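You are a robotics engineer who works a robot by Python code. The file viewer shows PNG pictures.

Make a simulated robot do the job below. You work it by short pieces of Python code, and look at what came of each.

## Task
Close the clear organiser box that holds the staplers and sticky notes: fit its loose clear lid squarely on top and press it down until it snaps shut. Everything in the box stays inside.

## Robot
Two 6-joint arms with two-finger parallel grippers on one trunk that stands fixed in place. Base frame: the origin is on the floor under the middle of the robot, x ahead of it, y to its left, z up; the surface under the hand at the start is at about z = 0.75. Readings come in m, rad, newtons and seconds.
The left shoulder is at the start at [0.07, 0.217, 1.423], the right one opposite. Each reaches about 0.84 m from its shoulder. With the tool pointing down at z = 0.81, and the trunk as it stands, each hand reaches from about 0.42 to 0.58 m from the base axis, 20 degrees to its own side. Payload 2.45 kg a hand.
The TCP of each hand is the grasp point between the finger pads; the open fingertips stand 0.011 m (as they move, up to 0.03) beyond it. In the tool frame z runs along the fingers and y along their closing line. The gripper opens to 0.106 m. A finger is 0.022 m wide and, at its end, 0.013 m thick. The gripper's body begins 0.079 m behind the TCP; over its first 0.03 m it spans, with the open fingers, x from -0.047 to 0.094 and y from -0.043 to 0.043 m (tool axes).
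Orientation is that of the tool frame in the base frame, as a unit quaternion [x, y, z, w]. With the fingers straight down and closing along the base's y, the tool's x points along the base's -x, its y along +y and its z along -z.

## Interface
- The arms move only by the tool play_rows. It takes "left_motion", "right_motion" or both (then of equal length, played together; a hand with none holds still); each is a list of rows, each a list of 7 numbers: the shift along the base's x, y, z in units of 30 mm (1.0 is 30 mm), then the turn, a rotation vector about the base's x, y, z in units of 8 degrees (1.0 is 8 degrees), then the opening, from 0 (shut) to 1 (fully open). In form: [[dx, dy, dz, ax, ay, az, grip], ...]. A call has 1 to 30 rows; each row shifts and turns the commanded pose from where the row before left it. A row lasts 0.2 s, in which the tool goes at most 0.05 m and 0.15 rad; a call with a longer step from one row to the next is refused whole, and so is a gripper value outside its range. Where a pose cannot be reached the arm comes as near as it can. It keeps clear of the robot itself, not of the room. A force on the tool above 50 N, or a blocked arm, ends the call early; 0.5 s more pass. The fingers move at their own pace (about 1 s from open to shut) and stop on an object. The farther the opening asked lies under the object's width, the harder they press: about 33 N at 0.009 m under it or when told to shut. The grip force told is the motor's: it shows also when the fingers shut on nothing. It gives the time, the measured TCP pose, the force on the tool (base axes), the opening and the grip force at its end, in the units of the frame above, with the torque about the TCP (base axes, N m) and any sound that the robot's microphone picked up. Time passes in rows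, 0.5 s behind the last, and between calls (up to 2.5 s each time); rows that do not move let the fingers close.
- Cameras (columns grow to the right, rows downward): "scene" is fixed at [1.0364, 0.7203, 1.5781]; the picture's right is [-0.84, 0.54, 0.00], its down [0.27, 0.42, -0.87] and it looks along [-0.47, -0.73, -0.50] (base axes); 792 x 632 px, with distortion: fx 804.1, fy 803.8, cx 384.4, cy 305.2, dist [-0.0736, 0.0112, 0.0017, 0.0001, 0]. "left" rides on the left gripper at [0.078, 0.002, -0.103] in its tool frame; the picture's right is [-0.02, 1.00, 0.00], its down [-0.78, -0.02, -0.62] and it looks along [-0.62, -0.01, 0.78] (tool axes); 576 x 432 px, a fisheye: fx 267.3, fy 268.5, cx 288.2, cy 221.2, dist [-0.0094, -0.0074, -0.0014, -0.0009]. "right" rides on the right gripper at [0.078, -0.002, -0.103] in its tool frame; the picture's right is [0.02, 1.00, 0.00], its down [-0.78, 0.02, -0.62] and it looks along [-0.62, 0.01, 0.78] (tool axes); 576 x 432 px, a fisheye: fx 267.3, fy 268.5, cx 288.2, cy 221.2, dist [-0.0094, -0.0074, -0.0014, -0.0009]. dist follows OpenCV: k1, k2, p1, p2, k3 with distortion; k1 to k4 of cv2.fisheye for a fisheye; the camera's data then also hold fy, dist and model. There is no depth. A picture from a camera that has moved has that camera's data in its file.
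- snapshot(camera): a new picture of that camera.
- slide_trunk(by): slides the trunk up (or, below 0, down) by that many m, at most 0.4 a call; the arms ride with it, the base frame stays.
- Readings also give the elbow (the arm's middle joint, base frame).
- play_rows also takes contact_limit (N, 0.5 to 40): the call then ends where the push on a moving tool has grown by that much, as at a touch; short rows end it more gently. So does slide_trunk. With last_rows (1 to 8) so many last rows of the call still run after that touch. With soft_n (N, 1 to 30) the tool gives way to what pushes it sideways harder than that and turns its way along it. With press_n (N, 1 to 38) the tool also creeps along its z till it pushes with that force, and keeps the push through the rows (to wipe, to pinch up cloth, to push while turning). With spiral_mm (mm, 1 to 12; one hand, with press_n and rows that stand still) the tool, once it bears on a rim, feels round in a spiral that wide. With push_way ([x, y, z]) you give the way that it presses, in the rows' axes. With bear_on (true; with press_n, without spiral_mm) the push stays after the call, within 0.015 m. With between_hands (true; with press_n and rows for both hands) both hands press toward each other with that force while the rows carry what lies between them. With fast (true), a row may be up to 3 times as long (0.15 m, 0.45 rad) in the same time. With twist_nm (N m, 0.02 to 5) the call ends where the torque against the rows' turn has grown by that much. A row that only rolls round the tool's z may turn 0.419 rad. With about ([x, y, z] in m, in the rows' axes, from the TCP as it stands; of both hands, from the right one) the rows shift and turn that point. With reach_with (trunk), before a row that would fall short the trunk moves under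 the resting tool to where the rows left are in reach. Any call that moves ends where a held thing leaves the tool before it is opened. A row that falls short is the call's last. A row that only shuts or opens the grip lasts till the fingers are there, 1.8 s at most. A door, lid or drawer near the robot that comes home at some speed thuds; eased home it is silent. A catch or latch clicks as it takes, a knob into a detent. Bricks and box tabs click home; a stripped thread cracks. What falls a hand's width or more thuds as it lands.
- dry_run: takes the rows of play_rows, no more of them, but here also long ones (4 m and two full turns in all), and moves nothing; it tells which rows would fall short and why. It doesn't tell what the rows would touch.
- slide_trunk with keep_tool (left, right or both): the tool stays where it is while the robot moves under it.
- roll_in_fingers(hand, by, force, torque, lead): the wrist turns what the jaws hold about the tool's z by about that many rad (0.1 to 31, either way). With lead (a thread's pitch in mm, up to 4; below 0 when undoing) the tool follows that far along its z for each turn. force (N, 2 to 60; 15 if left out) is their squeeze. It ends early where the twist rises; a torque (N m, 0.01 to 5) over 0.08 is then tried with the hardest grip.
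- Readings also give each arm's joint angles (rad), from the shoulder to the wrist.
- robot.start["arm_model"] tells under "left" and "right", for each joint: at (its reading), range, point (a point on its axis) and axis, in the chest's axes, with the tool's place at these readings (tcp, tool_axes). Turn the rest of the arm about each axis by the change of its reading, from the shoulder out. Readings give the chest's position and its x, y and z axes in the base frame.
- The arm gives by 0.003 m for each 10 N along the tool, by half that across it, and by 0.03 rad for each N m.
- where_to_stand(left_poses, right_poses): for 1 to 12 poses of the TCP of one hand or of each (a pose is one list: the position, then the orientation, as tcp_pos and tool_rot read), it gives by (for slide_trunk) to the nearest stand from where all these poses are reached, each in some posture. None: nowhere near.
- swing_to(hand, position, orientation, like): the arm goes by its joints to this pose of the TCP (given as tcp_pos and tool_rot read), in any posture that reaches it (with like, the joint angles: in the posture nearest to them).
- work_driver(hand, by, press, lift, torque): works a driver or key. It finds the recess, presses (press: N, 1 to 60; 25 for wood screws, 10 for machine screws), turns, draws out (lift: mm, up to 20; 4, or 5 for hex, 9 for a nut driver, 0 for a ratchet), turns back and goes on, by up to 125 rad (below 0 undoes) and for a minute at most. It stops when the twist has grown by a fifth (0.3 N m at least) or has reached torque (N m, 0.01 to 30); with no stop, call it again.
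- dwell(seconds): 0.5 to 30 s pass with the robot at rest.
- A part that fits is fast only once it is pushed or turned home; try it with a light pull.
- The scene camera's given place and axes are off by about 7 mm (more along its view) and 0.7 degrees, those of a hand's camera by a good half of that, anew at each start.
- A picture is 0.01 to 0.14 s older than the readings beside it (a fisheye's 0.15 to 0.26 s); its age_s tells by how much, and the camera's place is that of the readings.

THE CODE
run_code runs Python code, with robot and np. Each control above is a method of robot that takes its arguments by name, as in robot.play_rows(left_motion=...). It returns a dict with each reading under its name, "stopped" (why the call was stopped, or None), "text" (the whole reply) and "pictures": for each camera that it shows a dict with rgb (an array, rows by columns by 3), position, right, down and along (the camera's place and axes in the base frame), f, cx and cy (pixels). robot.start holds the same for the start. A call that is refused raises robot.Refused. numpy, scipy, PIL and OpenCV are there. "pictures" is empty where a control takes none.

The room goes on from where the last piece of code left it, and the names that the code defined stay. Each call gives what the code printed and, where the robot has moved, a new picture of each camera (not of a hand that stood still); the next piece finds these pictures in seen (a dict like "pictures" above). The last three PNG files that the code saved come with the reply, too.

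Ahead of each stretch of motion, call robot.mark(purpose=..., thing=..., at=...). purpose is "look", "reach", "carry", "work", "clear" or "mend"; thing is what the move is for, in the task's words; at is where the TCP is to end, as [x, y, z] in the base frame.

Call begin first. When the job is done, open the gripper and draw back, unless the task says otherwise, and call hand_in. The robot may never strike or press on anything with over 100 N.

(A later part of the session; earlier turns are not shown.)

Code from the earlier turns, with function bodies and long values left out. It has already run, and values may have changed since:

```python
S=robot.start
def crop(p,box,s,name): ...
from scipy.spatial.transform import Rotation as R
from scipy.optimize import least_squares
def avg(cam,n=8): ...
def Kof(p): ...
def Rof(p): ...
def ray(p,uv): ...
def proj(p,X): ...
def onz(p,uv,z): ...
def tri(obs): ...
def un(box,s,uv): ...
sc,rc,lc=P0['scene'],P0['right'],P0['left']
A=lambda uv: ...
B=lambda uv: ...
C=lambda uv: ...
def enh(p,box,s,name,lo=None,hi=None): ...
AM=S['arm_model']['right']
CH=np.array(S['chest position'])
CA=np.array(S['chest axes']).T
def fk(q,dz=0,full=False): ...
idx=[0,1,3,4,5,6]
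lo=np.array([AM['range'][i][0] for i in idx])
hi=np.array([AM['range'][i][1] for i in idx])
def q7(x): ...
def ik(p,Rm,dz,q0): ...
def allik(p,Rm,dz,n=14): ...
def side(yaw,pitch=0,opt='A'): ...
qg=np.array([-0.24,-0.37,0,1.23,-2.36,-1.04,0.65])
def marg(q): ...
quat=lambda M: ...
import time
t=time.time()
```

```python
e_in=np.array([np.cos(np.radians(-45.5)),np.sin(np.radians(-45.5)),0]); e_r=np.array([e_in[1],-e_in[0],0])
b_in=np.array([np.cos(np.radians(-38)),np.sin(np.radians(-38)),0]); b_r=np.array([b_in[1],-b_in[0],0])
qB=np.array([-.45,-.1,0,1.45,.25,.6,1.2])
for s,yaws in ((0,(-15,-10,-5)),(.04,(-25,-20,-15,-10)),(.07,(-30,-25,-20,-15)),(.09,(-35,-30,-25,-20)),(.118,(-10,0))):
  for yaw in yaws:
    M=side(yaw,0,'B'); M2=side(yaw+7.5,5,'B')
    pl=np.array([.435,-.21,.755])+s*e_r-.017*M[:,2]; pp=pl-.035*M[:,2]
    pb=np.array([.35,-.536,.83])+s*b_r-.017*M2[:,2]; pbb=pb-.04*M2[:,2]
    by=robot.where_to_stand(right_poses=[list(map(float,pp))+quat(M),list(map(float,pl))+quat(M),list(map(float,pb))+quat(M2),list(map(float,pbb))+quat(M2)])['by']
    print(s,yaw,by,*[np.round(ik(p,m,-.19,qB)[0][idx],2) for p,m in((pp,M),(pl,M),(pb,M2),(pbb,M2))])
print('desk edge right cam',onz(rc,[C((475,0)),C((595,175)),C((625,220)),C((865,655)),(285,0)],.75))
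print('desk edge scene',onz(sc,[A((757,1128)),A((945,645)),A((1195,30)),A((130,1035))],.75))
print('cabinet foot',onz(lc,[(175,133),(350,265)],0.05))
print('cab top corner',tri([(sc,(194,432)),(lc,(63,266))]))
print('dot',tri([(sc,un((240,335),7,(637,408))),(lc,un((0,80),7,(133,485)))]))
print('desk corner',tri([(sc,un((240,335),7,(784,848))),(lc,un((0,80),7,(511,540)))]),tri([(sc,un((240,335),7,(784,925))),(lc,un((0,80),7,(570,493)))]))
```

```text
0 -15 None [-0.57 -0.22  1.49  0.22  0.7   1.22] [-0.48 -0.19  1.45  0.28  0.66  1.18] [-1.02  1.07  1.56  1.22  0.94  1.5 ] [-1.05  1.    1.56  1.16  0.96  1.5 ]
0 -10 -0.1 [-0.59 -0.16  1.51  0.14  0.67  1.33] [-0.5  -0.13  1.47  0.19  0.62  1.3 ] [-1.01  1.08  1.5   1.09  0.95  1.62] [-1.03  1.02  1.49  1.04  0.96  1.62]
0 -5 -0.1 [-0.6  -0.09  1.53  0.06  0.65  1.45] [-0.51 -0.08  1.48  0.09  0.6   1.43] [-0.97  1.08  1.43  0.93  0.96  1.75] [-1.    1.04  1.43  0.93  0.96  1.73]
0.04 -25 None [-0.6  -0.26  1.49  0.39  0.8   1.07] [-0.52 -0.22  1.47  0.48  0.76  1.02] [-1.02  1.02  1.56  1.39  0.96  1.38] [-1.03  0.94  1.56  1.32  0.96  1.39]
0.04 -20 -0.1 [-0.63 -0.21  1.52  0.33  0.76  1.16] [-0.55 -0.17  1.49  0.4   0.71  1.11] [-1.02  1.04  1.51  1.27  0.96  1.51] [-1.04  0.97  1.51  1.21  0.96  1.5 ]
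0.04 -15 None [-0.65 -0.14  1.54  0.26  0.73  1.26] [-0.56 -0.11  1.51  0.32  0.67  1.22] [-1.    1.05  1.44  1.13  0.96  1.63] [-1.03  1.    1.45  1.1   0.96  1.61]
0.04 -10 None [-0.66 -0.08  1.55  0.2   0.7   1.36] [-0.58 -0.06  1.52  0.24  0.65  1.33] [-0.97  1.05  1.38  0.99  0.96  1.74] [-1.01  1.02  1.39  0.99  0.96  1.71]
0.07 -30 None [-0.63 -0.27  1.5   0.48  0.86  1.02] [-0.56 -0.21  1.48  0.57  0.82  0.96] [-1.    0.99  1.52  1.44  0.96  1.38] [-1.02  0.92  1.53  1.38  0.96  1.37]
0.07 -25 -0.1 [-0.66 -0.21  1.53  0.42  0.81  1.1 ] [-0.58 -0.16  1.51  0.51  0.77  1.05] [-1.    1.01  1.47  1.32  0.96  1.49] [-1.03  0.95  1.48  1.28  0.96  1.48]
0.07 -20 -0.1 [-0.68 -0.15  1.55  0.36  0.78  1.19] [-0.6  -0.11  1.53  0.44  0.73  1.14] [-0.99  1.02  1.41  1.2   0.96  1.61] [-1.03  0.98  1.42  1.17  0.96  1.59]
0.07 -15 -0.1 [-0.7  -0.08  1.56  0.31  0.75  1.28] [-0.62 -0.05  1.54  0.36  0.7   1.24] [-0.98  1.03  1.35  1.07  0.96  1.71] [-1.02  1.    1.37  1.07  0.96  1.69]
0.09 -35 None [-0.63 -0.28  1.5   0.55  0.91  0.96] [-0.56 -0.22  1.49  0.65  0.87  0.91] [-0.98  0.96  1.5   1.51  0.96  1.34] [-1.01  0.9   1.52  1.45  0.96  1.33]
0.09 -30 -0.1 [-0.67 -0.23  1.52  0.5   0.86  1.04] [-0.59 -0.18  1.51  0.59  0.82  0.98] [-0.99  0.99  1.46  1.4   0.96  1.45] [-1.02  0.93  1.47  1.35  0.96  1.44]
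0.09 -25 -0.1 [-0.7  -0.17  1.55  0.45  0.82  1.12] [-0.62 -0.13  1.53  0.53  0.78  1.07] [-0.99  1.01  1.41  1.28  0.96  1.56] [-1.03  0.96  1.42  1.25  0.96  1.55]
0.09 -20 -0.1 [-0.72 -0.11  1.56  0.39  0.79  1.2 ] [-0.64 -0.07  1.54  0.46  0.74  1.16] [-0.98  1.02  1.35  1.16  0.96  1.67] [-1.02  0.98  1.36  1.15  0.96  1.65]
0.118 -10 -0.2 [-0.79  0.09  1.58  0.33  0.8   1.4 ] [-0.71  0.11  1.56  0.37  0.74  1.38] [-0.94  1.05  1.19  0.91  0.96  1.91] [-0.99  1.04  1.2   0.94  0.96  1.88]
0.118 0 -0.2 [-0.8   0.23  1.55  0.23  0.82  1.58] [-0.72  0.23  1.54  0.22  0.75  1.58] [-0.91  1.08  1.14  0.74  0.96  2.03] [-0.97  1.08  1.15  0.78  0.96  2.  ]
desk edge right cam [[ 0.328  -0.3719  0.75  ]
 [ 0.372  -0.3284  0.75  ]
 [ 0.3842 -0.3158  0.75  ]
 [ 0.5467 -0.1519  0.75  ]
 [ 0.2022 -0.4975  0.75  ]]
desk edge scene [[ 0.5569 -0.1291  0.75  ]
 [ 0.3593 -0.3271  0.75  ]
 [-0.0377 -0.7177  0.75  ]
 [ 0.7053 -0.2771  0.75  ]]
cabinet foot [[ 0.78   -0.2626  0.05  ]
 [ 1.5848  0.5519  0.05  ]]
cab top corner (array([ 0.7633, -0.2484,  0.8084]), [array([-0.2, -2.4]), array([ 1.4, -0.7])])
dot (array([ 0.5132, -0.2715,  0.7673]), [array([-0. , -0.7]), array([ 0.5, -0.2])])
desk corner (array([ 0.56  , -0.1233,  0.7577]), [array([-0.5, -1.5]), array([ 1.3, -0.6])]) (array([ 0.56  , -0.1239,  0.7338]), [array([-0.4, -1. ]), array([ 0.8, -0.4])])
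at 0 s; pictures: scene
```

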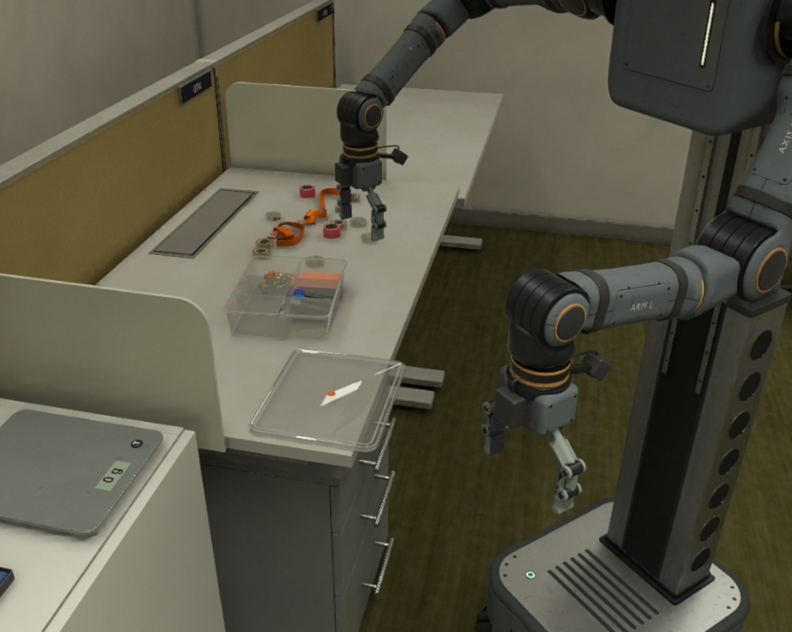

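```python
qs=np.array(S['right_joint angles'])
s0,yaw0=.045,-15
M=side(yaw0,0,'B'); pl=np.array([.435,-.21,.755])+s0*e_r-.015*M[:,2]; pp=pl-.035*M[:,2]
qpre,e=ik(pp,M,-.18,qB); print(pp,qpre,e)
for dz,z,pt in ((-.11,.86,0),(-.11,.83,5),(-.11,.82,0),(-.12,.86,0),(-.12,.83,5),(-.12,.82,0)):
    M2=side(yaw0+7.5,pt,'B'); pb=np.array([.35,-.536,z])+s0*b_r-.015*M2[:,2]
    print(dz,z,pt,ik(pb,M2,dz,qB),ik(pb-.04*b_in,M2,dz,qB)[0])
camoff=np.array([.078,-.002,-.103])
Rt0=R.from_quat(S['right_tool_rot']).as_matrix(); Rc_t=Rt0.T@Rof(rc)
def camat(p,Rt):
    c={k:rc[k] for k in('f','fy','cx','cy','dist','model')}; Rc=Rt@Rc_t
    c.update(position=p+Rt@camoff,right=Rc[:,0],down=Rc[:,1],along=Rc[:,2]);return c
boxc=np.array([[.2828,-.631,.81],[.4255,-.4477,.81],[.5817,-.5704,.81],[.4362,-.7519,.81]])
lidc=np.array([[.4954,-.439,.76],[.3594,-.2987,.76],[.5234,-.1339,.76],[.6619,-.2764,.76]])
for f in np.linspace(0,1,11):
    q=qs+(qpre-qs)*f; p,Rt=fk(q); c=camat(p,Rt)
    print(round(f,1),p,Rt[:,2],np.round(proj(c,boxc)).astype(int).tolist(),np.round(proj(c,lidc)).astype(int).tolist())
```

```text
[ 0.3546 -0.2286  0.755 ] [-0.6292 -0.126   0.      1.4895  0.2747  0.7526  1.2643] 5.328671347591453e-14
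-0.11 0.86 0 (array([-0.7216,  0.7905,  0.    ,  1.1769,  0.7359,  0.9599,  1.8114]), np.float64(0.011795607606522792)) [-0.8411  0.7835  0.      1.3024  0.822   0.9599  1.7023]
-0.11 0.83 5 (array([-0.6381,  0.7363,  0.    ,  1.0519,  0.5811,  0.9435,  1.9077]), np.float64(1.4168454549297295e-08)) [-0.7685  0.7267  0.      1.1762  0.6715  0.9599  1.8053]
-0.11 0.82 0 (array([-0.5862,  0.6915,  0.    ,  1.0172,  0.5669,  0.9599,  1.887 ]), np.float64(0.0206687008512878)) [-0.7127  0.6812  0.      1.1462  0.6495  0.9599  1.7906]
-0.12 0.86 0 (array([-0.7601,  0.8218,  0.    ,  1.2204,  0.7899,  0.9599,  1.7848]), np.float64(0.011276391822445487)) [-0.8719  0.8123  0.      1.3399  0.87    0.9599  1.6763]
-0.12 0.83 5 (array([-0.6869,  0.7687,  0.    ,  1.1127,  0.6446,  0.9311,  1.8753]), np.float64(3.6838826126598524e-08)) [-0.8104  0.7572  0.      1.2242  0.7252  0.9599  1.778 ]
-0.12 0.82 0 (array([-0.6171,  0.7129,  0.    ,  1.0549,  0.6029,  0.9599,  1.8721]), np.float64(0.017710619555351866)) [-0.7439  0.7041  0.      1.1847  0.6882  0.9599  1.7716]
0.0 [ 0.3306 -0.49    0.9658] [ 0.0038 -0.0016 -1.    ] [[151, 84], [323, 200], [234, 282], [103, 206]] [[321, 221], [431, 143], [475, 235], [391, 287]]
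0.1 [ 0.3438 -0.4776  0.9343] [ 0.1837  0.0481 -0.9818] [[99, 94], [319, 176], [243, 270], [93, 224]] [[322, 192], [434, 91], [491, 183], [408, 245]]
0.2 [ 0.3549 -0.4627  0.9095] [ 0.3546  0.0761 -0.9319] [[50, 136], [305, 161], [248, 260], [90, 251]] [[316, 168], [423, 42], [498, 131], [418, 203]]
0.3 [ 0.3631 -0.445   0.8911] [ 0.5106  0.0824 -0.8559] [[23, 202], [284, 158], [252, 253], [98, 279]] [[301, 152], [395, -1], [494, 79], [418, 162]]
0.4 [ 0.3683 -0.4242  0.8789] [ 0.647   0.069  -0.7594] [[25, 270], [259, 167], [254, 246], [115, 303]] [[281, 144], [348, -32], [477, 29], [408, 124]]
0.5 [ 0.3706 -0.4     0.8728] [ 0.761   0.0384 -0.6476] [[50, 325], [235, 185], [255, 240], [137, 321]] [[257, 145], [281, -40], [445, -16], [387, 90]]
0.6 [ 0.3703 -0.3723  0.8727] [ 0.8509 -0.0059 -0.5253] [[87, 361], [218, 206], [253, 234], [161, 330]] [[233, 154], [201, -13], [397, -51], [356, 63]]
0.7 [ 0.3679 -0.3408  0.8788] [ 0.9162 -0.0605 -0.3963] [[125, 380], [207, 226], [249, 229], [184, 333]] [[212, 167], [132, 51], [333, -72], [316, 46]]
0.8 [ 0.3642 -0.306   0.8911] [ 0.9567 -0.1225 -0.2639] [[160, 387], [200, 243], [242, 226], [203, 331]] [[194, 185], [92, 130], [257, -70], [270, 43]]
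0.9 [ 0.3596 -0.2683  0.9098] [ 0.9732 -0.1892 -0.131 ] [[190, 387], [196, 258], [234, 226], [219, 327]] [[181, 204], [82, 202], [178, -41], [222, 53]]
1.0 [ 0.3546 -0.2286  0.935 ] [ 0.9659 -0.2588  0.    ] [[214, 384], [194, 272], [224, 230], [232, 324]] [[171, 226], [88, 258], [109, 14], [177, 78]]
at 0 s; pictures: none, as the robot has not moved
```

```python
qB2=np.array([-.7,.8,0,1.2,-2.3,-.9,-1.4])
for s,yaw in ((0,-8),(0,-12),(.02,-15),(.04,-18),(.06,-22),(.08,-26),(.09,-28)):
    M=side(yaw,0,'B'); pl=np.array([.435,-.21,.755])+s*e_r-.015*M[:,2]; pp=pl-.03*M[:,2]
    print(s,yaw,'pre',np.round(ik(pp,M,-.16,qB)[0][idx],2),'lid',np.round(ik(pl,M,-.16,qB)[0][idx],2))
    for z,pt,back in ((.85,0,0),(.83,6,0),(.83,6,.03),(.82,0,.02)):
        M2=R.from_rotvec(-b_r*np.radians(pt)).as_matrix()@side(yaw+7.5,0,'B'); pb=np.array([.35,-.536,z])+s*b_r-(.015+back)*M2[:,2]
        print('    ',z,pt,back,[round(float(-ik(pb,M2,dz,qB2)[0][5]),2) for dz in(-.1,-.12,-.14,-.16,-.18)])
```

```text
0 -8 pre [-0.5  -0.11  1.35  0.13  0.74  1.38] lid [-0.43 -0.1   1.31  0.15  0.7   1.36]
     0.85 0 0 [1.03, 0.99, 0.98, 0.98, 1.01]
     0.83 6 0 [0.96, 0.92, 0.9, 0.9, 0.92]
     0.83 6 0.03 [1.01, 0.97, 0.96, 0.97, 1.01]
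     0.82 0 0.02 [1.15, 1.09, 1.05, 1.02, 1.02]
0 -12 pre [-0.49 -0.15  1.34  0.2   0.76  1.29] lid [-0.42 -0.13  1.3   0.23  0.72  1.27]
     0.85 0 0 [0.98, 0.95, 0.94, 0.95, 0.99]
     0.83 6 0 [0.9, 0.87, 0.85, 0.86, 0.9]
     0.83 6 0.03 [0.94, 0.92, 0.92, 0.94, 1.0]
     0.82 0 0.02 [1.09, 1.03, 1.0, 0.98, 0.99]
0.02 -15 pre [-0.52 -0.15  1.35  0.26  0.79  1.25] lid [-0.45 -0.13  1.32  0.3   0.75  1.23]
     0.85 0 0 [0.99, 0.96, 0.96, 0.98, 1.02]
     0.83 6 0 [0.9, 0.88, 0.87, 0.89, 0.93]
     0.83 6 0.03 [0.95, 0.93, 0.94, 0.96, 1.03]
     0.82 0 0.02 [1.09, 1.04, 1.01, 1.0, 1.01]
0.04 -18 pre [-0.55 -0.15  1.36  0.32  0.82  1.21] lid [-0.47 -0.13  1.33  0.37  0.78  1.19]
     0.85 0 0 [1.0, 0.98, 0.98, 1.0, 1.05]
     0.83 6 0 [0.91, 0.89, 0.89, 0.91, 0.96]
     0.83 6 0.03 [0.96, 0.94, 0.95, 0.98, 1.05]
     0.82 0 0.02 [1.1, 1.05, 1.02, 1.02, 1.03]
0.06 -22 pre [-0.56 -0.16  1.37  0.39  0.86  1.16] lid [-0.5  -0.13  1.34  0.45  0.82  1.13]
     0.85 0 0 [1.0, 0.98, 0.99, 1.02, 1.08]
     0.83 6 0 [0.9, 0.89, 0.89, 0.93, 0.99]
     0.83 6 0.03 [0.95, 0.95, 0.96, 1.0, 1.08]
     0.82 0 0.02 [1.09, 1.05, 1.03, 1.02, 1.04]
0.08 -26 pre [-0.58 -0.17  1.37  0.46  0.9   1.12] lid [-0.52 -0.13  1.35  0.52  0.86  1.09]
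     0.85 0 0 [1.0, 0.99, 1.0, 1.04, 1.1]
     0.83 6 0 [0.9, 0.89, 0.91, 0.94, 1.01]
     0.83 6 0.03 [0.95, 0.95, 0.97, 1.02, 1.09]
     0.82 0 0.02 [1.08, 1.04, 1.03, 1.03, 1.06]
0.09 -28 pre [-0.59 -0.17  1.37  0.5   0.92  1.1 ] lid [-0.52 -0.13  1.36  0.56  0.88  1.06]
     0.85 0 0 [1.0, 0.99, 1.01, 1.05, 1.11]
     0.83 6 0 [0.9, 0.89, 0.91, 0.95, 1.02]
     0.83 6 0.03 [0.95, 0.95, 0.98, 1.03, 1.1]
     0.82 0 0.02 [1.08, 1.04, 1.03, 1.04, 1.07]
at 0 s; pictures: none, as the robot has not moved
```

```python
from scipy.spatial.transform import Slerp, RotationSpline
s0,yaw0,DZ=.06,-22,-.16
M=side(yaw0,0,'A'); pl=np.array([.435,-.21,.755])+s0*e_r-.015*M[:,2]; pp=pl-.03*M[:,2]
qA=np.array([-.56,-.16,0,1.37,-2.75,-.86,1.16])
qpre,e=ik(pp,M,DZ,qA); print(pp,qpre,e)
p0=np.array(S['right_tcp_pos']); pe=pp+[0,0,-DZ]
N=26; poses=[];q=qs.copy()
for i in range(1,N+1):
    f=i/N; qq=qs+(qpre-qs)*f; qq[5]+=.5*np.sin(np.pi*f)
    p,Rt=fk(qq); pj=p.copy(); p=p0+(pe-p0)*f; poses.append((p,Rt))
    q,e=ik(p,Rt,0,q); c=camat(p,Rt)
    print(i,np.round(pj,2),np.round(Rt[:,2],2),np.round(q[idx],2),round(e,3),np.round(proj(c,boxc)).astype(int).tolist(),np.round(proj(c,lidc)).astype(int).tolist())
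def rows_of(p,Rt,poses,g):
    rows=[]; g=np.broadcast_to(g,len(poses))
    for (p2,R2),gg in zip(poses,g):
        rows.append([float(v) for v in np.r_[(p2-p)/.03,R.from_matrix(R2@Rt.T).as_rotvec()/np.radians(8),gg]]); p,Rt=p2,R2
    return rows
rows=rows_of(p0,Rt0,poses,1.)
an=np.linalg.norm(np.array(rows)[:,3:6],axis=1)*8
print(np.round(an,1),an.sum(),np.degrees(R.from_matrix(M@Rt0.T).magnitude()))
print(robot.dry_run(right_motion=rows)['text'])
```

```text
[ 0.3505 -0.2352  0.755 ] [-0.5636 -0.161   0.      1.3651 -2.7469 -0.8566  1.1623] 3.824705561115746e-09
1 [ 0.34 -0.51  0.95] [ 0.09 -0.07 -0.99] [-0.79  1.57  1.81  1.19 -0.76  0.43] 0.003 [[152, 68], [326, 189], [236, 264], [108, 186]] [[325, 207], [443, 135], [483, 233], [394, 278]]
2 [ 0.35 -0.52  0.94] [ 0.18 -0.13 -0.98] [-0.84  1.57  1.89  0.93 -0.72  0.67] 0.006 [[152, 53], [326, 177], [236, 246], [112, 167]] [[327, 194], [452, 129], [489, 231], [396, 268]]
3 [ 0.36 -0.53  0.94] [ 0.26 -0.19 -0.95] [-0.89  1.57  1.96  0.65 -0.72  0.9 ] 0.006 [[152, 38], [326, 166], [236, 228], [115, 147]] [[329, 181], [459, 124], [492, 230], [396, 258]]
4 [ 0.36 -0.54  0.93] [ 0.33 -0.23 -0.91] [-0.95  1.57  2.02  0.4  -0.74  1.1 ] 0.001 [[152, 23], [324, 155], [236, 210], [118, 128]] [[330, 169], [466, 121], [494, 230], [395, 250]]
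5 [ 0.37 -0.55  0.92] [ 0.4  -0.27 -0.87] [-0.86  1.29  2.06  0.25 -0.85  0.9 ] 0.0 [[152, 8], [323, 144], [235, 193], [120, 109]] [[330, 157], [471, 119], [495, 231], [394, 242]]
6 [ 0.37 -0.55  0.92] [ 0.46 -0.3  -0.83] [-0.82  1.11  2.08  0.09 -0.89  0.79] 0.0 [[152, -6], [320, 134], [233, 177], [122, 91]] [[329, 147], [475, 118], [493, 233], [391, 234]]
7 [ 0.37 -0.55  0.91] [ 0.51 -0.33 -0.79] [-0.81  0.95  2.08 -0.06 -0.89  0.7 ] 0.0 [[153, -20], [317, 124], [232, 162], [124, 73]] [[328, 136], [477, 118], [490, 235], [388, 228]]
8 [ 0.37 -0.54  0.91] [ 0.56 -0.34 -0.75] [-0.8   0.82  2.08 -0.19 -0.87  0.62] 0.0 [[155, -34], [314, 115], [230, 148], [126, 56]] [[327, 127], [479, 119], [486, 237], [384, 222]]
9 [ 0.37 -0.54  0.9 ] [ 0.6  -0.36 -0.72] [-0.79  0.71  2.08 -0.3  -0.83  0.54] 0.0 [[158, -47], [311, 106], [228, 135], [128, 40]] [[325, 119], [479, 120], [481, 240], [379, 217]]
10 [ 0.37 -0.53  0.89] [ 0.63 -0.37 -0.68] [-0.78  0.6   2.07 -0.4  -0.79  0.47] 0.0 [[163, -60], [308, 98], [226, 122], [132, 24]] [[323, 111], [478, 122], [475, 244], [374, 213]]
11 [ 0.37 -0.52  0.89] [ 0.66 -0.38 -0.65] [-0.78  0.51  2.06 -0.5  -0.75  0.4 ] 0.0 [[169, -71], [305, 90], [225, 111], [136, 10]] [[322, 105], [477, 124], [468, 247], [368, 210]]
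12 [ 0.36 -0.51  0.88] [ 0.68 -0.39 -0.63] [-0.77  0.42  2.04 -0.59 -0.71  0.33] 0.0 [[177, -82], [302, 83], [224, 100], [141, -4]] [[320, 99], [475, 126], [461, 251], [363, 207]]
13 [ 0.36 -0.5   0.87] [ 0.69 -0.4  -0.6 ] [-0.76  0.34  2.03 -0.68 -0.67  0.28] 0.0 [[186, -91], [301, 75], [224, 90], [149, -17]] [[320, 93], [472, 129], [453, 255], [357, 205]]
14 [ 0.35 -0.49  0.87] [ 0.71 -0.41 -0.58] [-0.75  0.26  2.01 -0.77 -0.63  0.23] 0.0 [[197, -100], [300, 68], [225, 80], [157, -29]] [[319, 88], [470, 131], [445, 259], [352, 203]]
15 [ 0.35 -0.48  0.86] [ 0.72 -0.42 -0.55] [-0.75  0.18  1.99 -0.88 -0.6   0.2 ] 0.0 [[210, -107], [301, 62], [228, 71], [168, -40]] [[320, 84], [468, 133], [438, 264], [347, 202]]
16 [ 0.34 -0.46  0.86] [ 0.73 -0.44 -0.52] [-0.74  0.11  1.96 -1.   -0.56  0.19] 0.0 [[225, -114], [303, 55], [232, 63], [180, -51]] [[322, 79], [467, 135], [430, 268], [343, 200]]
17 [ 0.34 -0.45  0.85] [ 0.74 -0.45 -0.49] [-0.73  0.04  1.93 -1.14 -0.53  0.21] 0.0 [[241, -120], [306, 48], [237, 54], [193, -60]] [[325, 75], [466, 137], [423, 271], [340, 198]]
18 [ 0.34 -0.43  0.85] [ 0.75 -0.47 -0.46] [-0.72 -0.02  1.9  -1.31 -0.5   0.26] 0.0 [[257, -124], [311, 42], [244, 46], [209, -69]] [[330, 71], [466, 138], [416, 275], [338, 196]]
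19 [ 0.33 -0.42  0.85] [ 0.77 -0.48 -0.42] [-0.71 -0.07  1.86 -1.52 -0.49  0.36] 0.0 [[275, -129], [317, 35], [253, 37], [226, -77]] [[336, 66], [468, 139], [411, 277], [337, 193]]
20 [ 0.33 -0.4   0.85] [ 0.79 -0.49 -0.37] [-0.7  -0.12  1.81 -1.74 -0.49  0.49] 0.0 [[294, -132], [326, 28], [264, 29], [244, -85]] [[344, 61], [470, 139], [405, 278], [338, 190]]
21 [ 0.33 -0.38  0.86] [ 0.81 -0.49 -0.32] [-0.69 -0.15  1.75 -1.96 -0.51  0.63] 0.0 [[313, -135], [336, 20], [277, 20], [263, -92]] [[353, 56], [474, 139], [401, 279], [340, 185]]
22 [ 0.34 -0.35  0.87] [ 0.83 -0.49 -0.26] [-0.67 -0.17  1.68 -2.17 -0.55  0.77] 0.0 [[332, -137], [347, 12], [291, 11], [283, -99]] [[364, 50], [479, 138], [399, 278], [344, 180]]
23 [ 0.34 -0.33  0.88] [ 0.86 -0.48 -0.2 ] [-0.65 -0.18  1.61 -2.35 -0.61  0.89] 0.0 [[351, -139], [360, 4], [306, 1], [304, -106]] [[377, 43], [487, 137], [397, 275], [350, 173]]
24 [ 0.34 -0.3   0.89] [ 0.88 -0.45 -0.14] [-0.63 -0.18  1.54 -2.51 -0.68  1.  ] 0.0 [[369, -139], [375, -6], [323, -9], [324, -113]] [[391, 36], [495, 134], [398, 271], [358, 165]]
25 [ 0.35 -0.27  0.9 ] [ 0.9  -0.42 -0.07] [-0.6  -0.17  1.45 -2.64 -0.77  1.09] 0.0 [[386, -138], [391, -16], [341, -20], [345, -120]] [[407, 27], [506, 131], [400, 266], [368, 156]]
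26 [ 0.35 -0.24  0.91] [ 0.93 -0.37 -0.  ] [-0.56 -0.16  1.37 -2.75 -0.86  1.16] 0.0 [[399, -134], [408, -27], [360, -32], [365, -126]] [[424, 18], [518, 128], [404, 259], [379, 146]]
[6.5 6.2 5.9 5.6 5.2 4.9 4.6 4.3 4.  3.8 3.7 3.6 3.5 3.5 3.6 3.6 3.7 3.8 3.9 4.1 4.2 4.3 4.5 4.7 4.9 5.1] 115.76671162891665 108.13900737255236
right hand would fall short: row 1, 2, 3, 4, 5, 21, 22, 23, 24, 25, 26 (row 1: the arm can't take that pose from this posture; short by 0.006 m and 0.087 rad; no clear posture reaches the last pose from here; it does with the tool turned by [-0.105, -0.244, 0.0] rad about the base axes; with reach_with the robot looks for a place from which the rows are in reach)
at 0 s; pictures: scene
```

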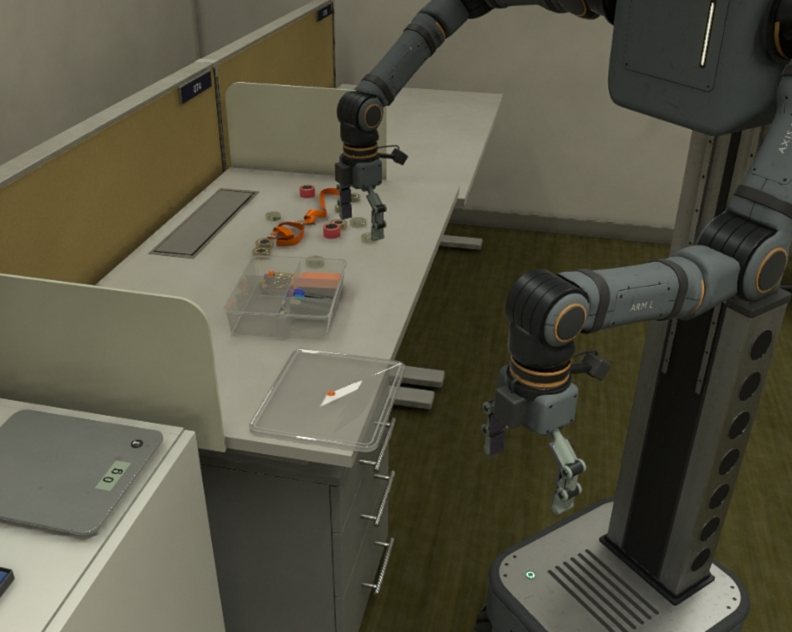

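```python
off0=p0-fk(qs)[0]
def path_to(qe,pe,N=24,bump=.03):
    poses=[]
    for i in range(1,N+1):
        f=i/N; qq=qs+(qe-qs)*f; qq[5]+=.5*np.sin(np.pi*f)
        p,Rt=fk(qq); p=p+off0*(1-f)+(pe-fk(qe)[0])*f+[0,0,bump*np.sin(np.pi*f)**2]; poses.append((p,Rt))
    return poses
for DZ in(-.13,-.16):
  for s,yaw in ((.06,-22),(.06,-20),(.06,-18),(.06,-16),(.075,-24),(.075,-22),(.075,-20),(.075,-18),(.09,-25),(.09,-22)):
    M=side(yaw,0,'A'); pl=np.array([.435,-.21,.755])+s*e_r-.015*M[:,2]; pp=pl-.03*M[:,2]
    qpre,e=ik(pp,M,DZ,qA)
    poses=path_to(qpre,pp-[0,0,DZ])+[(pl-[0,0,DZ],M),(pl-[0,0,DZ-.03],M)]
    print(DZ,s,yaw,np.round(qpre[idx],3),robot.dry_run(right_motion=rows_of(p0,Rt0,poses,.5))['text'][:170])
```

```text
-0.13 0.06 -22 [-0.473 -0.141  1.181 -2.748 -0.947  1.2  ] every row is in reach
-0.13 0.06 -20 [-0.483 -0.123  1.19  -2.777 -0.932  1.234] every row is in reach
-0.13 0.06 -18 [-0.492 -0.103  1.198 -2.807 -0.919  1.268] every row is in reach
-0.13 0.06 -16 [-0.499 -0.084  1.205 -2.837 -0.907  1.304] every row is in reach
-0.13 0.075 -24 [-0.491 -0.137  1.189 -2.71  -0.966  1.186] every row is in reach
-0.13 0.075 -22 [-0.501 -0.119  1.198 -2.738 -0.951  1.218] every row is in reach
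-0.13 0.075 -20 [-0.51  -0.1    1.206 -2.767 -0.938  1.251] every row is in reach
-0.13 0.075 -18 [-0.518 -0.08   1.213 -2.797 -0.927  1.286] every row is in reach
-0.13 0.09 -25 [-0.512 -0.124  1.201 -2.686 -0.978  1.188] every row is in reach
-0.13 0.09 -22 [-0.527 -0.096  1.213 -2.728 -0.958  1.236] every row is in reach
-0.16 0.06 -22 [-0.564 -0.161  1.365 -2.747 -0.857  1.162] right hand would fall short: row 24 (row 24: the arm would meet the robot's body; short by 0.008 m and 0.017 rad; another posture of the arm reaches the last pose; with r
-0.16 0.06 -20 [-0.573 -0.14   1.374 -2.774 -0.842  1.198] every row is in reach
-0.16 0.06 -18 [-0.581 -0.118  1.381 -2.802 -0.829  1.235] every row is in reach
-0.16 0.06 -16 [-0.588 -0.096  1.387 -2.83  -0.817  1.272] every row is in reach
-0.16 0.075 -24 [-0.581 -0.156  1.373 -2.707 -0.878  1.145] right hand would fall short: row 24 (row 24: the arm would meet the robot's body; short by 0.005 m and 0.017 rad; another posture of the arm reaches the last pose; with r
-0.16 0.075 -22 [-0.591 -0.136  1.381 -2.734 -0.863  1.179] every row is in reach
-0.16 0.075 -20 [-0.599 -0.114  1.388 -2.76  -0.85   1.214] every row is in reach
-0.16 0.075 -18 [-0.607 -0.092  1.394 -2.787 -0.838  1.25 ] every row is in reach
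-0.16 0.09 -25 [-0.602 -0.141  1.383 -2.681 -0.892  1.145] every row is in reach
-0.16 0.09 -22 [-0.617 -0.109  1.394 -2.719 -0.872  1.195] every row is in reach
at 0 s; pictures: scene
```

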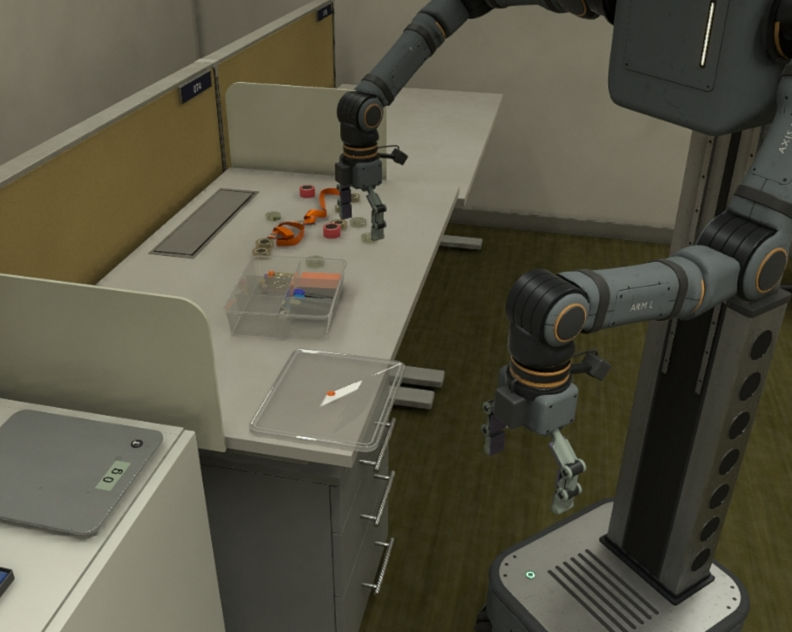

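```python
s0,yaw0,DZ=.06,-20,-.13
M=side(yaw0,0,'A'); pl=np.array([.435,-.21,.755])+s0*e_r-.015*M[:,2]; pp=pl-.04*M[:,2]
qpre,e=ik(pp,M,DZ,qA); print(pp,qpre)
poses=path_to(qpre,pp-[0,0,DZ],N=22,bump=.055)
for i,(p,Rt) in enumerate(poses,1):
    c=camat(p,Rt); pts=p+np.array([[0,.07,.03],[0,-.07,.03],[0,.085,-.05],[.11,0,-.08]])@Rt.T
    print(i,np.round(p,3),round(pts[:,2].min(),3),np.round(c['position'],2),np.round(proj(c,boxc)).astype(int).tolist(),np.round(proj(c,lidc)).astype(int).tolist())
g=np.r_[np.ones(14),np.linspace(1,.5,8)]
rowsA=rows_of(p0,Rt0,poses,g)
print(np.linalg.norm(np.array(rowsA)[:,3:6],axis=1).max()*np.radians(8),np.linalg.norm(np.array(rowsA)[:,:3],axis=1).max()*.03)
print(robot.dry_run(right_motion=rowsA)['text'])
```

```text
[ 0.3405 -0.2332  0.755 ] [-0.5039 -0.1308  0.      1.1964 -2.789  -0.946   1.2395]
1 [ 0.343 -0.515  0.952] 0.915 [ 0.26 -0.51  1.05] [[178, 53], [361, 188], [258, 265], [122, 182]] [[353, 206], [474, 136], [504, 234], [416, 278]]
2 [ 0.353 -0.536  0.944] 0.903 [ 0.26 -0.52  1.03] [[206, 25], [393, 179], [279, 248], [141, 158]] [[381, 195], [509, 136], [526, 237], [435, 271]]
3 [ 0.36  -0.552  0.941] 0.896 [ 0.26 -0.53  1.02] [[233, 1], [422, 175], [297, 233], [159, 136]] [[405, 188], [539, 142], [543, 243], [450, 267]]
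4 [ 0.366 -0.563  0.94 ] 0.891 [ 0.26 -0.54  1.  ] [[260, -20], [444, 175], [312, 220], [175, 115]] [[425, 184], [562, 154], [554, 253], [460, 265]]
5 [ 0.368 -0.571  0.941] 0.889 [ 0.25 -0.55  1.  ] [[285, -35], [460, 179], [322, 210], [189, 96]] [[439, 183], [577, 170], [559, 264], [466, 266]]
6 [ 0.369 -0.574  0.942] 0.887 [ 0.25 -0.55  0.99] [[307, -44], [469, 185], [329, 202], [201, 81]] [[447, 186], [586, 188], [559, 278], [467, 269]]
7 [ 0.367 -0.574  0.941] 0.884 [ 0.25 -0.56  0.98] [[324, -48], [472, 194], [331, 197], [210, 68]] [[451, 190], [589, 208], [554, 292], [464, 273]]
8 [ 0.363 -0.57   0.939] 0.879 [ 0.24 -0.55  0.98] [[335, -49], [468, 203], [330, 193], [216, 59]] [[449, 197], [587, 229], [545, 306], [457, 278]]
9 [ 0.358 -0.563  0.935] 0.872 [ 0.23 -0.55  0.97] [[340, -46], [459, 214], [324, 191], [220, 52]] [[442, 204], [579, 250], [532, 321], [447, 284]]
10 [ 0.352 -0.554  0.928] 0.863 [ 0.23 -0.54  0.96] [[339, -42], [445, 223], [316, 190], [221, 46]] [[432, 212], [567, 270], [517, 335], [434, 291]]
11 [ 0.345 -0.543  0.919] 0.852 [ 0.22 -0.53  0.95] [[331, -38], [428, 232], [306, 188], [220, 42]] [[418, 219], [552, 289], [499, 348], [418, 297]]
12 [ 0.338 -0.529  0.908] 0.839 [ 0.21 -0.52  0.94] [[320, -35], [406, 238], [294, 186], [218, 37]] [[402, 224], [533, 306], [478, 361], [401, 303]]
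13 [ 0.331 -0.514  0.897] 0.825 [ 0.21 -0.51  0.93] [[306, -35], [384, 240], [281, 182], [216, 31]] [[385, 227], [512, 321], [456, 372], [383, 307]]
14 [ 0.326 -0.497  0.885] 0.812 [ 0.2  -0.49  0.92] [[292, -39], [360, 237], [270, 174], [215, 23]] [[368, 227], [490, 333], [434, 380], [365, 308]]
15 [ 0.321 -0.477  0.874] 0.8 [ 0.2  -0.48  0.91] [[282, -47], [338, 228], [260, 163], [216, 11]] [[351, 221], [467, 339], [411, 385], [348, 305]]
16 [ 0.319 -0.454  0.865] 0.79 [ 0.19 -0.46  0.9 ] [[276, -60], [319, 211], [254, 146], [221, -4]] [[338, 208], [446, 338], [390, 385], [332, 298]]
17 [ 0.319 -0.428  0.858] 0.783 [ 0.19 -0.43  0.89] [[278, -77], [306, 185], [253, 125], [231, -22]] [[329, 190], [428, 328], [371, 379], [321, 285]]
18 [ 0.32  -0.398  0.855] 0.78 [ 0.19 -0.41  0.88] [[288, -96], [301, 150], [258, 99], [246, -44]] [[327, 164], [417, 308], [357, 366], [315, 266]]
19 [ 0.324 -0.364  0.856] 0.781 [ 0.2  -0.38  0.88] [[304, -116], [305, 109], [269, 68], [266, -67]] [[333, 131], [414, 277], [350, 347], [315, 242]]
20 [ 0.329 -0.325  0.861] 0.785 [ 0.2  -0.34  0.88] [[326, -133], [320, 61], [287, 34], [290, -91]] [[347, 93], [424, 233], [350, 321], [322, 212]]
21 [ 0.335 -0.281  0.871] 0.79 [ 0.21 -0.31  0.88] [[350, -143], [344, 11], [311, -2], [317, -114]] [[370, 51], [448, 178], [360, 288], [338, 176]]
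22 [ 0.341 -0.233  0.885] 0.8 [ 0.22 -0.27  0.89] [[372, -141], [376, -37], [341, -40], [345, -133]] [[400, 7], [484, 115], [381, 249], [362, 136]]
0.13664714926774502 0.05060432168487542
every row is in reach
at 0 s; pictures: scene
```

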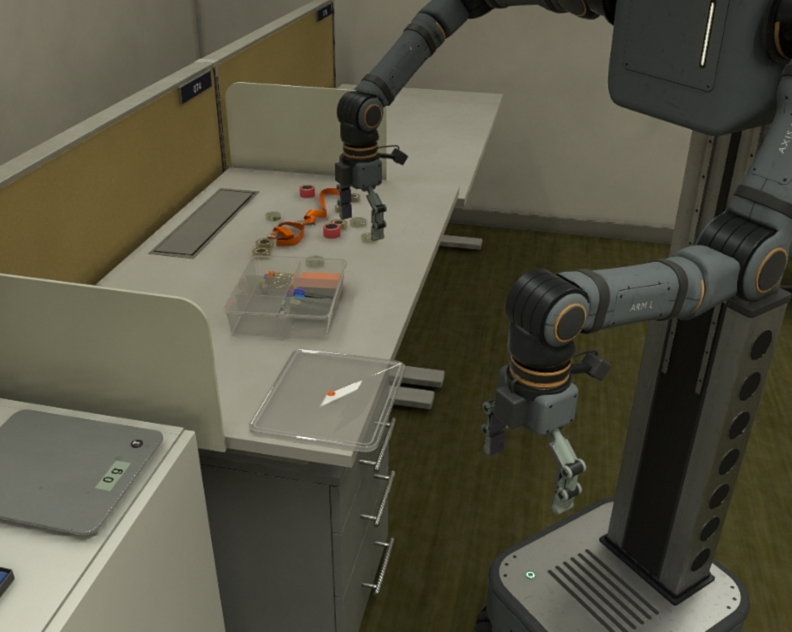

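```python
AX=np.array(AM['axis'])[idx]; AX/=np.linalg.norm(AX,axis=1,keepdims=True); PT=np.array(AM['point'])[idx]; AT=np.array(AM['at'])[idx]
def fkv(Q,dz=0):
    n=len(Q); Rm=np.tile(np.eye(3),(n,1,1)); t=np.zeros((n,3))
    for i in range(6):
        Ri=R.from_rotvec(np.outer(Q[:,i]-AT[i],AX[i])).as_matrix()
        t=t+np.einsum('nij,nj->ni',Rm,PT[i]-Ri@PT[i]); Rm=Rm@Ri
    return CH+[0,0,dz]+(Rm@np.array(AM['tcp'])+t)@CA.T, CA@Rm@np.array(AM['tool_axes']).T
def optpath(qa,qb,pa,pb,N,dz=0,zfun=None,q6max=-.35,wq=.06,Ra=None,Rb=None):
    f=np.linspace(0,1,N+1); Q0=qa[idx]+np.outer(f,qb[idx]-qa[idx]); Q0[:,4]+=.3*np.sin(np.pi*f)
    def res(x):
        Q=np.vstack([qa[idx],x.reshape(-1,6),qb[idx]]); P,Rm=fkv(Q,dz)
        dR=R.from_matrix(Rm[1:]@Rm[:-1].transpose(0,2,1)).as_rotvec()
        zc=np.minimum(P[:,2]-zfun(f),0) if zfun else []
        return np.r_[np.diff(P,axis=0).ravel(),2*np.diff(P,2,axis=0).ravel(),.2*dR.ravel(),.3*np.diff(dR,axis=0).ravel(),wq*np.diff(Q,axis=0).ravel(),zc,
           np.minimum(Q[:,1]+.125,0),np.maximum(Q[:,4]-q6max,0),np.minimum(Q-lo-.05,0).ravel(),np.maximum(Q-hi+.05,0).ravel()]
    r=least_squares(res,Q0[1:-1].ravel(),max_nfev=40)
    Q=np.vstack([qa[idx],r.x.reshape(-1,6),qb[idx]]); P,Rm=fkv(Q,dz)
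    P=P+np.outer(1-f,pa-P[0])+np.outer(f,pb-P[-1])
    return list(zip(P[1:],Rm[1:])),Q[1:]
poses,Q=optpath(qs,qpre,p0,pp-[0,0,DZ],20,zfun=lambda f:.964-.079*f**2)
for i,(p,Rt) in enumerate(poses,1):
    c=camat(p,Rt); pts=p+np.array([[0,.07,.03],[0,-.07,.03],[0,.085,-.05],[.11,0,-.08]])@Rt.T
    print(i,np.round(p,3),round(pts[:,2].min(),3),np.round(Q[i-1],2),np.round(proj(c,boxc)).astype(int).tolist(),np.round(proj(c,lidc)).astype(int).tolist())
g=np.r_[np.ones(12),np.linspace(1,.5,9)[1:]]
rowsA=rows_of(p0,Rt0,poses,g)
print(np.linalg.norm(np.array(rowsA)[:,3:6],axis=1).max()*np.radians(8),np.linalg.norm(np.array(rowsA)[:,:3],axis=1).max()*.03)
print(robot.dry_run(right_motion=rowsA)['text'])
```

```text
1 [ 0.336 -0.48   0.962] 0.926 [-0.63  1.39  1.81  1.12 -0.98  0.29] [[156, 65], [323, 194], [228, 269], [104, 183]] [[321, 215], [441, 145], [479, 245], [388, 289]]
2 [ 0.34 -0.47  0.96] 0.919 [-0.62  1.32  1.89  0.92 -1.02  0.36] [[161, 47], [321, 187], [224, 253], [107, 160]] [[320, 207], [448, 148], [479, 253], [384, 288]]
3 [ 0.342 -0.459  0.959] 0.913 [-0.62  1.23  1.95  0.72 -1.07  0.4 ] [[168, 29], [320, 178], [221, 236], [112, 137]] [[320, 198], [455, 150], [479, 261], [380, 285]]
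4 [ 0.343 -0.448  0.957] 0.907 [-0.63  1.13  2.01  0.51 -1.11  0.41] [[175, 12], [319, 169], [221, 218], [119, 114]] [[321, 188], [461, 152], [478, 267], [376, 280]]
5 [ 0.344 -0.437  0.956] 0.902 [-0.64  1.01  2.05  0.31 -1.13  0.39] [[183, -5], [319, 158], [222, 199], [127, 92]] [[323, 177], [467, 154], [476, 272], [373, 273]]
6 [ 0.344 -0.427  0.954] 0.896 [-0.66  0.87  2.08  0.1  -1.12  0.34] [[191, -21], [320, 148], [224, 181], [136, 71]] [[325, 166], [473, 156], [474, 277], [371, 266]]
7 [ 0.343 -0.416  0.952] 0.891 [-0.68  0.72  2.09 -0.1  -1.08  0.28] [[200, -37], [322, 137], [228, 163], [146, 51]] [[329, 155], [478, 158], [471, 281], [369, 259]]
8 [ 0.342 -0.405  0.949] 0.885 [-0.69  0.57  2.08 -0.3  -1.01  0.22] [[210, -52], [323, 127], [233, 145], [157, 31]] [[333, 145], [483, 162], [468, 285], [368, 252]]
9 [ 0.342 -0.394  0.946] 0.879 [-0.71  0.43  2.06 -0.5  -0.91  0.18] [[220, -66], [325, 116], [239, 128], [170, 12]] [[337, 134], [486, 165], [464, 289], [367, 245]]
10 [ 0.341 -0.382  0.942] 0.873 [-0.72  0.3   2.02 -0.7  -0.81  0.18] [[231, -79], [327, 105], [246, 112], [183, -5]] [[341, 125], [489, 168], [458, 293], [366, 239]]
11 [ 0.341 -0.369  0.938] 0.868 [-0.72  0.2   1.97 -0.92 -0.71  0.23] [[243, -91], [329, 94], [252, 97], [196, -22]] [[345, 115], [489, 171], [452, 296], [365, 232]]
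12 [ 0.341 -0.356  0.934] 0.862 [-0.72  0.11  1.92 -1.16 -0.63  0.32] [[255, -102], [331, 83], [259, 82], [210, -38]] [[349, 106], [489, 173], [444, 298], [362, 226]]
13 [ 0.341 -0.342  0.929] 0.856 [-0.71  0.04  1.85 -1.41 -0.58  0.46] [[268, -112], [333, 70], [265, 67], [224, -52]] [[352, 96], [487, 173], [435, 299], [360, 219]]
14 [ 0.342 -0.328  0.924] 0.85 [-0.7  -0.01  1.79 -1.67 -0.55  0.61] [[282, -121], [335, 58], [272, 53], [238, -66]] [[355, 86], [484, 171], [425, 298], [356, 211]]
15 [ 0.342 -0.314  0.919] 0.844 [-0.68 -0.05  1.71 -1.93 -0.56  0.77] [[296, -129], [337, 44], [279, 38], [253, -80]] [[359, 75], [482, 167], [415, 295], [354, 202]]
16 [ 0.342 -0.299  0.913] 0.838 [-0.66 -0.08  1.63 -2.17 -0.6   0.92] [[311, -136], [342, 29], [288, 23], [270, -92]] [[363, 63], [479, 161], [406, 290], [352, 191]]
17 [ 0.342 -0.283  0.906] 0.832 [-0.63 -0.11  1.54 -2.37 -0.66  1.04] [[326, -142], [347, 14], [299, 8], [287, -105]] [[370, 50], [478, 153], [397, 283], [352, 179]]
18 [ 0.342 -0.267  0.899] 0.821 [-0.6  -0.12  1.43 -2.54 -0.74  1.14] [[342, -145], [355, -3], [311, -8], [306, -116]] [[378, 36], [478, 143], [390, 274], [353, 166]]
19 [ 0.341 -0.25   0.892] 0.81 [-0.55 -0.13  1.32 -2.68 -0.84  1.2 ] [[357, -145], [365, -20], [325, -24], [325, -126]] [[388, 22], [480, 130], [385, 262], [357, 151]]
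20 [ 0.341 -0.233  0.885] 0.8 [-0.5  -0.13  1.2  -2.79 -0.95  1.24] [[372, -141], [376, -37], [341, -40], [345, -133]] [[400, 7], [484, 115], [381, 249], [362, 136]]
0.10598753130932437 0.018555093542271868
every row is in reach
at 0 s; pictures: scene
```

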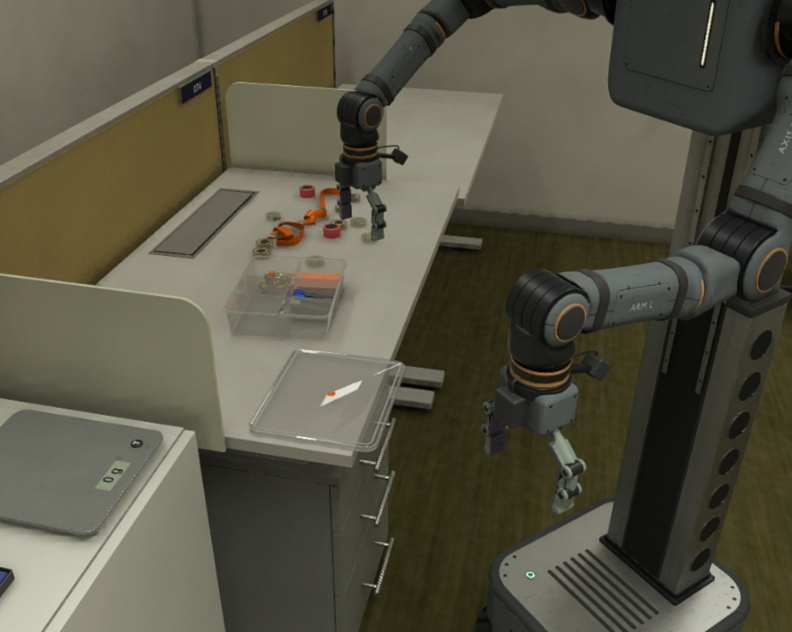

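```python
V=[]  # right-camera views
def pose_of(r): return np.array(r['right_tcp_pos']),R.from_quat(r['right_tool_rot']).as_matrix()
def show(r):
    print({k:r[k] for k in r if k.startswith('right') or k in('stopped','clock','chest position') or 'sound' in k})
def view(r,n=8):
    v=avg('right',n); v['tcp'],v['Rt']=pose_of(r); V.append(v); return v
rc['tcp'],rc['Rt']=pose_of(S); V.append(rc)
robot.mark(purpose='reach',thing='clear lid',at=[float(v) for v in pl])
r=robot.play_rows(right_motion=rowsA[:4]); show(r); view(r)
if not r['stopped']:
    r=robot.play_rows(right_motion=rowsA[4:12]); show(r); view(r)
print(r['text']); print(poses[3][0],poses[11][0],quat(poses[11][1]))
enh(V[1],(0,0,576,432),2,'a.png');enh(V[2],(0,0,576,432),2,'b.png');
```

```text
{'stopped': None, 'clock': 1.6, 'right_tcp_pos': [0.3427, -0.4478, 0.9576], 'right_tool_rot': [-0.093, 0.979, -0.15, 0.104], 'right_wrist_force': [0.0, -0.1, -0.8], 'right_torque': [-0.01, -0.02, -0.01], 'right_grip_width': 0.106, 'right_grasp_force': 0.1, 'right_joint angles': [-0.656, 1.166, 0.0, 2.014, 0.522, -1.079, 0.443], 'right_elbow': [0.0234, -0.4896, 1.3116], "right joints allow a turn about the tool's z of": [2.443, -3.316], 'chest position': [0.0029, -0.0019, 1.4231]}
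{'stopped': None, 'clock': 4.5, 'right_tcp_pos': [0.3401, -0.3533, 0.9346], 'right_tool_rot': [-0.241, 0.823, -0.412, 0.308], 'right_wrist_force': [-0.4, -0.7, 0.7], 'right_torque': [0.0, -0.02, -0.01], 'right_grip_width': 0.106, 'right_grasp_force': 0.0, 'right_joint angles': [-0.728, 0.103, 0.0, 1.929, -1.162, -0.628, 0.326], 'right_elbow': [-0.103, -0.2486, 1.1833], "right joints allow a turn about the tool's z of": [2.618, -3.316], 'chest position': [0.0017, 0.0007, 1.4221]}
clock: 4.5
left_tcp_pos: [0.5307, 0.2167, 0.9634]
left_tool_rot: [0.0, 1.0, 0.001, -0.001]
left_wrist_force: [-0.4, 0.3, 0.0]
left_torque: [0.01, 0.0, 0.0]
left_grip_width: 0.1061
left_grasp_force: 0.1
left_joint angles: [0.379, 0.0, 0.0, 1.358, -0.002, -1.737, 0.002]
left_elbow: [0.2095, 0.2156, 1.1589]
right_tcp_pos: [0.3401, -0.3533, 0.9346]
right_tool_rot: [-0.241, 0.823, -0.412, 0.308]
right_wrist_force: [-0.4, -0.7, 0.7]
right_torque: [0.0, -0.02, -0.01]
right_grip_width: 0.106
right_grasp_force: 0.0
right_joint angles: [-0.728, 0.103, 0.0, 1.929, -1.162, -0.628, 0.326]
right_elbow: [-0.103, -0.2486, 1.1833]
right joints allow a turn about the tool's z of: [2.618, -3.316]
trunk travel left (down, up): [-0.896, 0.044]
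chest position: [0.0017, 0.0007, 1.4221]
chest axes: [[1.0, 0.0, -0.0018], [0.0, 1.0, 0.0002], [0.0018, -0.0002, 1.0]]
[ 0.3433 -0.448   0.9574] [ 0.3411 -0.356   0.934 ] [-0.24346332227125303, 0.8214755952343551, -0.41317870690834413, 0.30852360250158295]
at 4 s; pictures: scene, right, a.png, b.png
```

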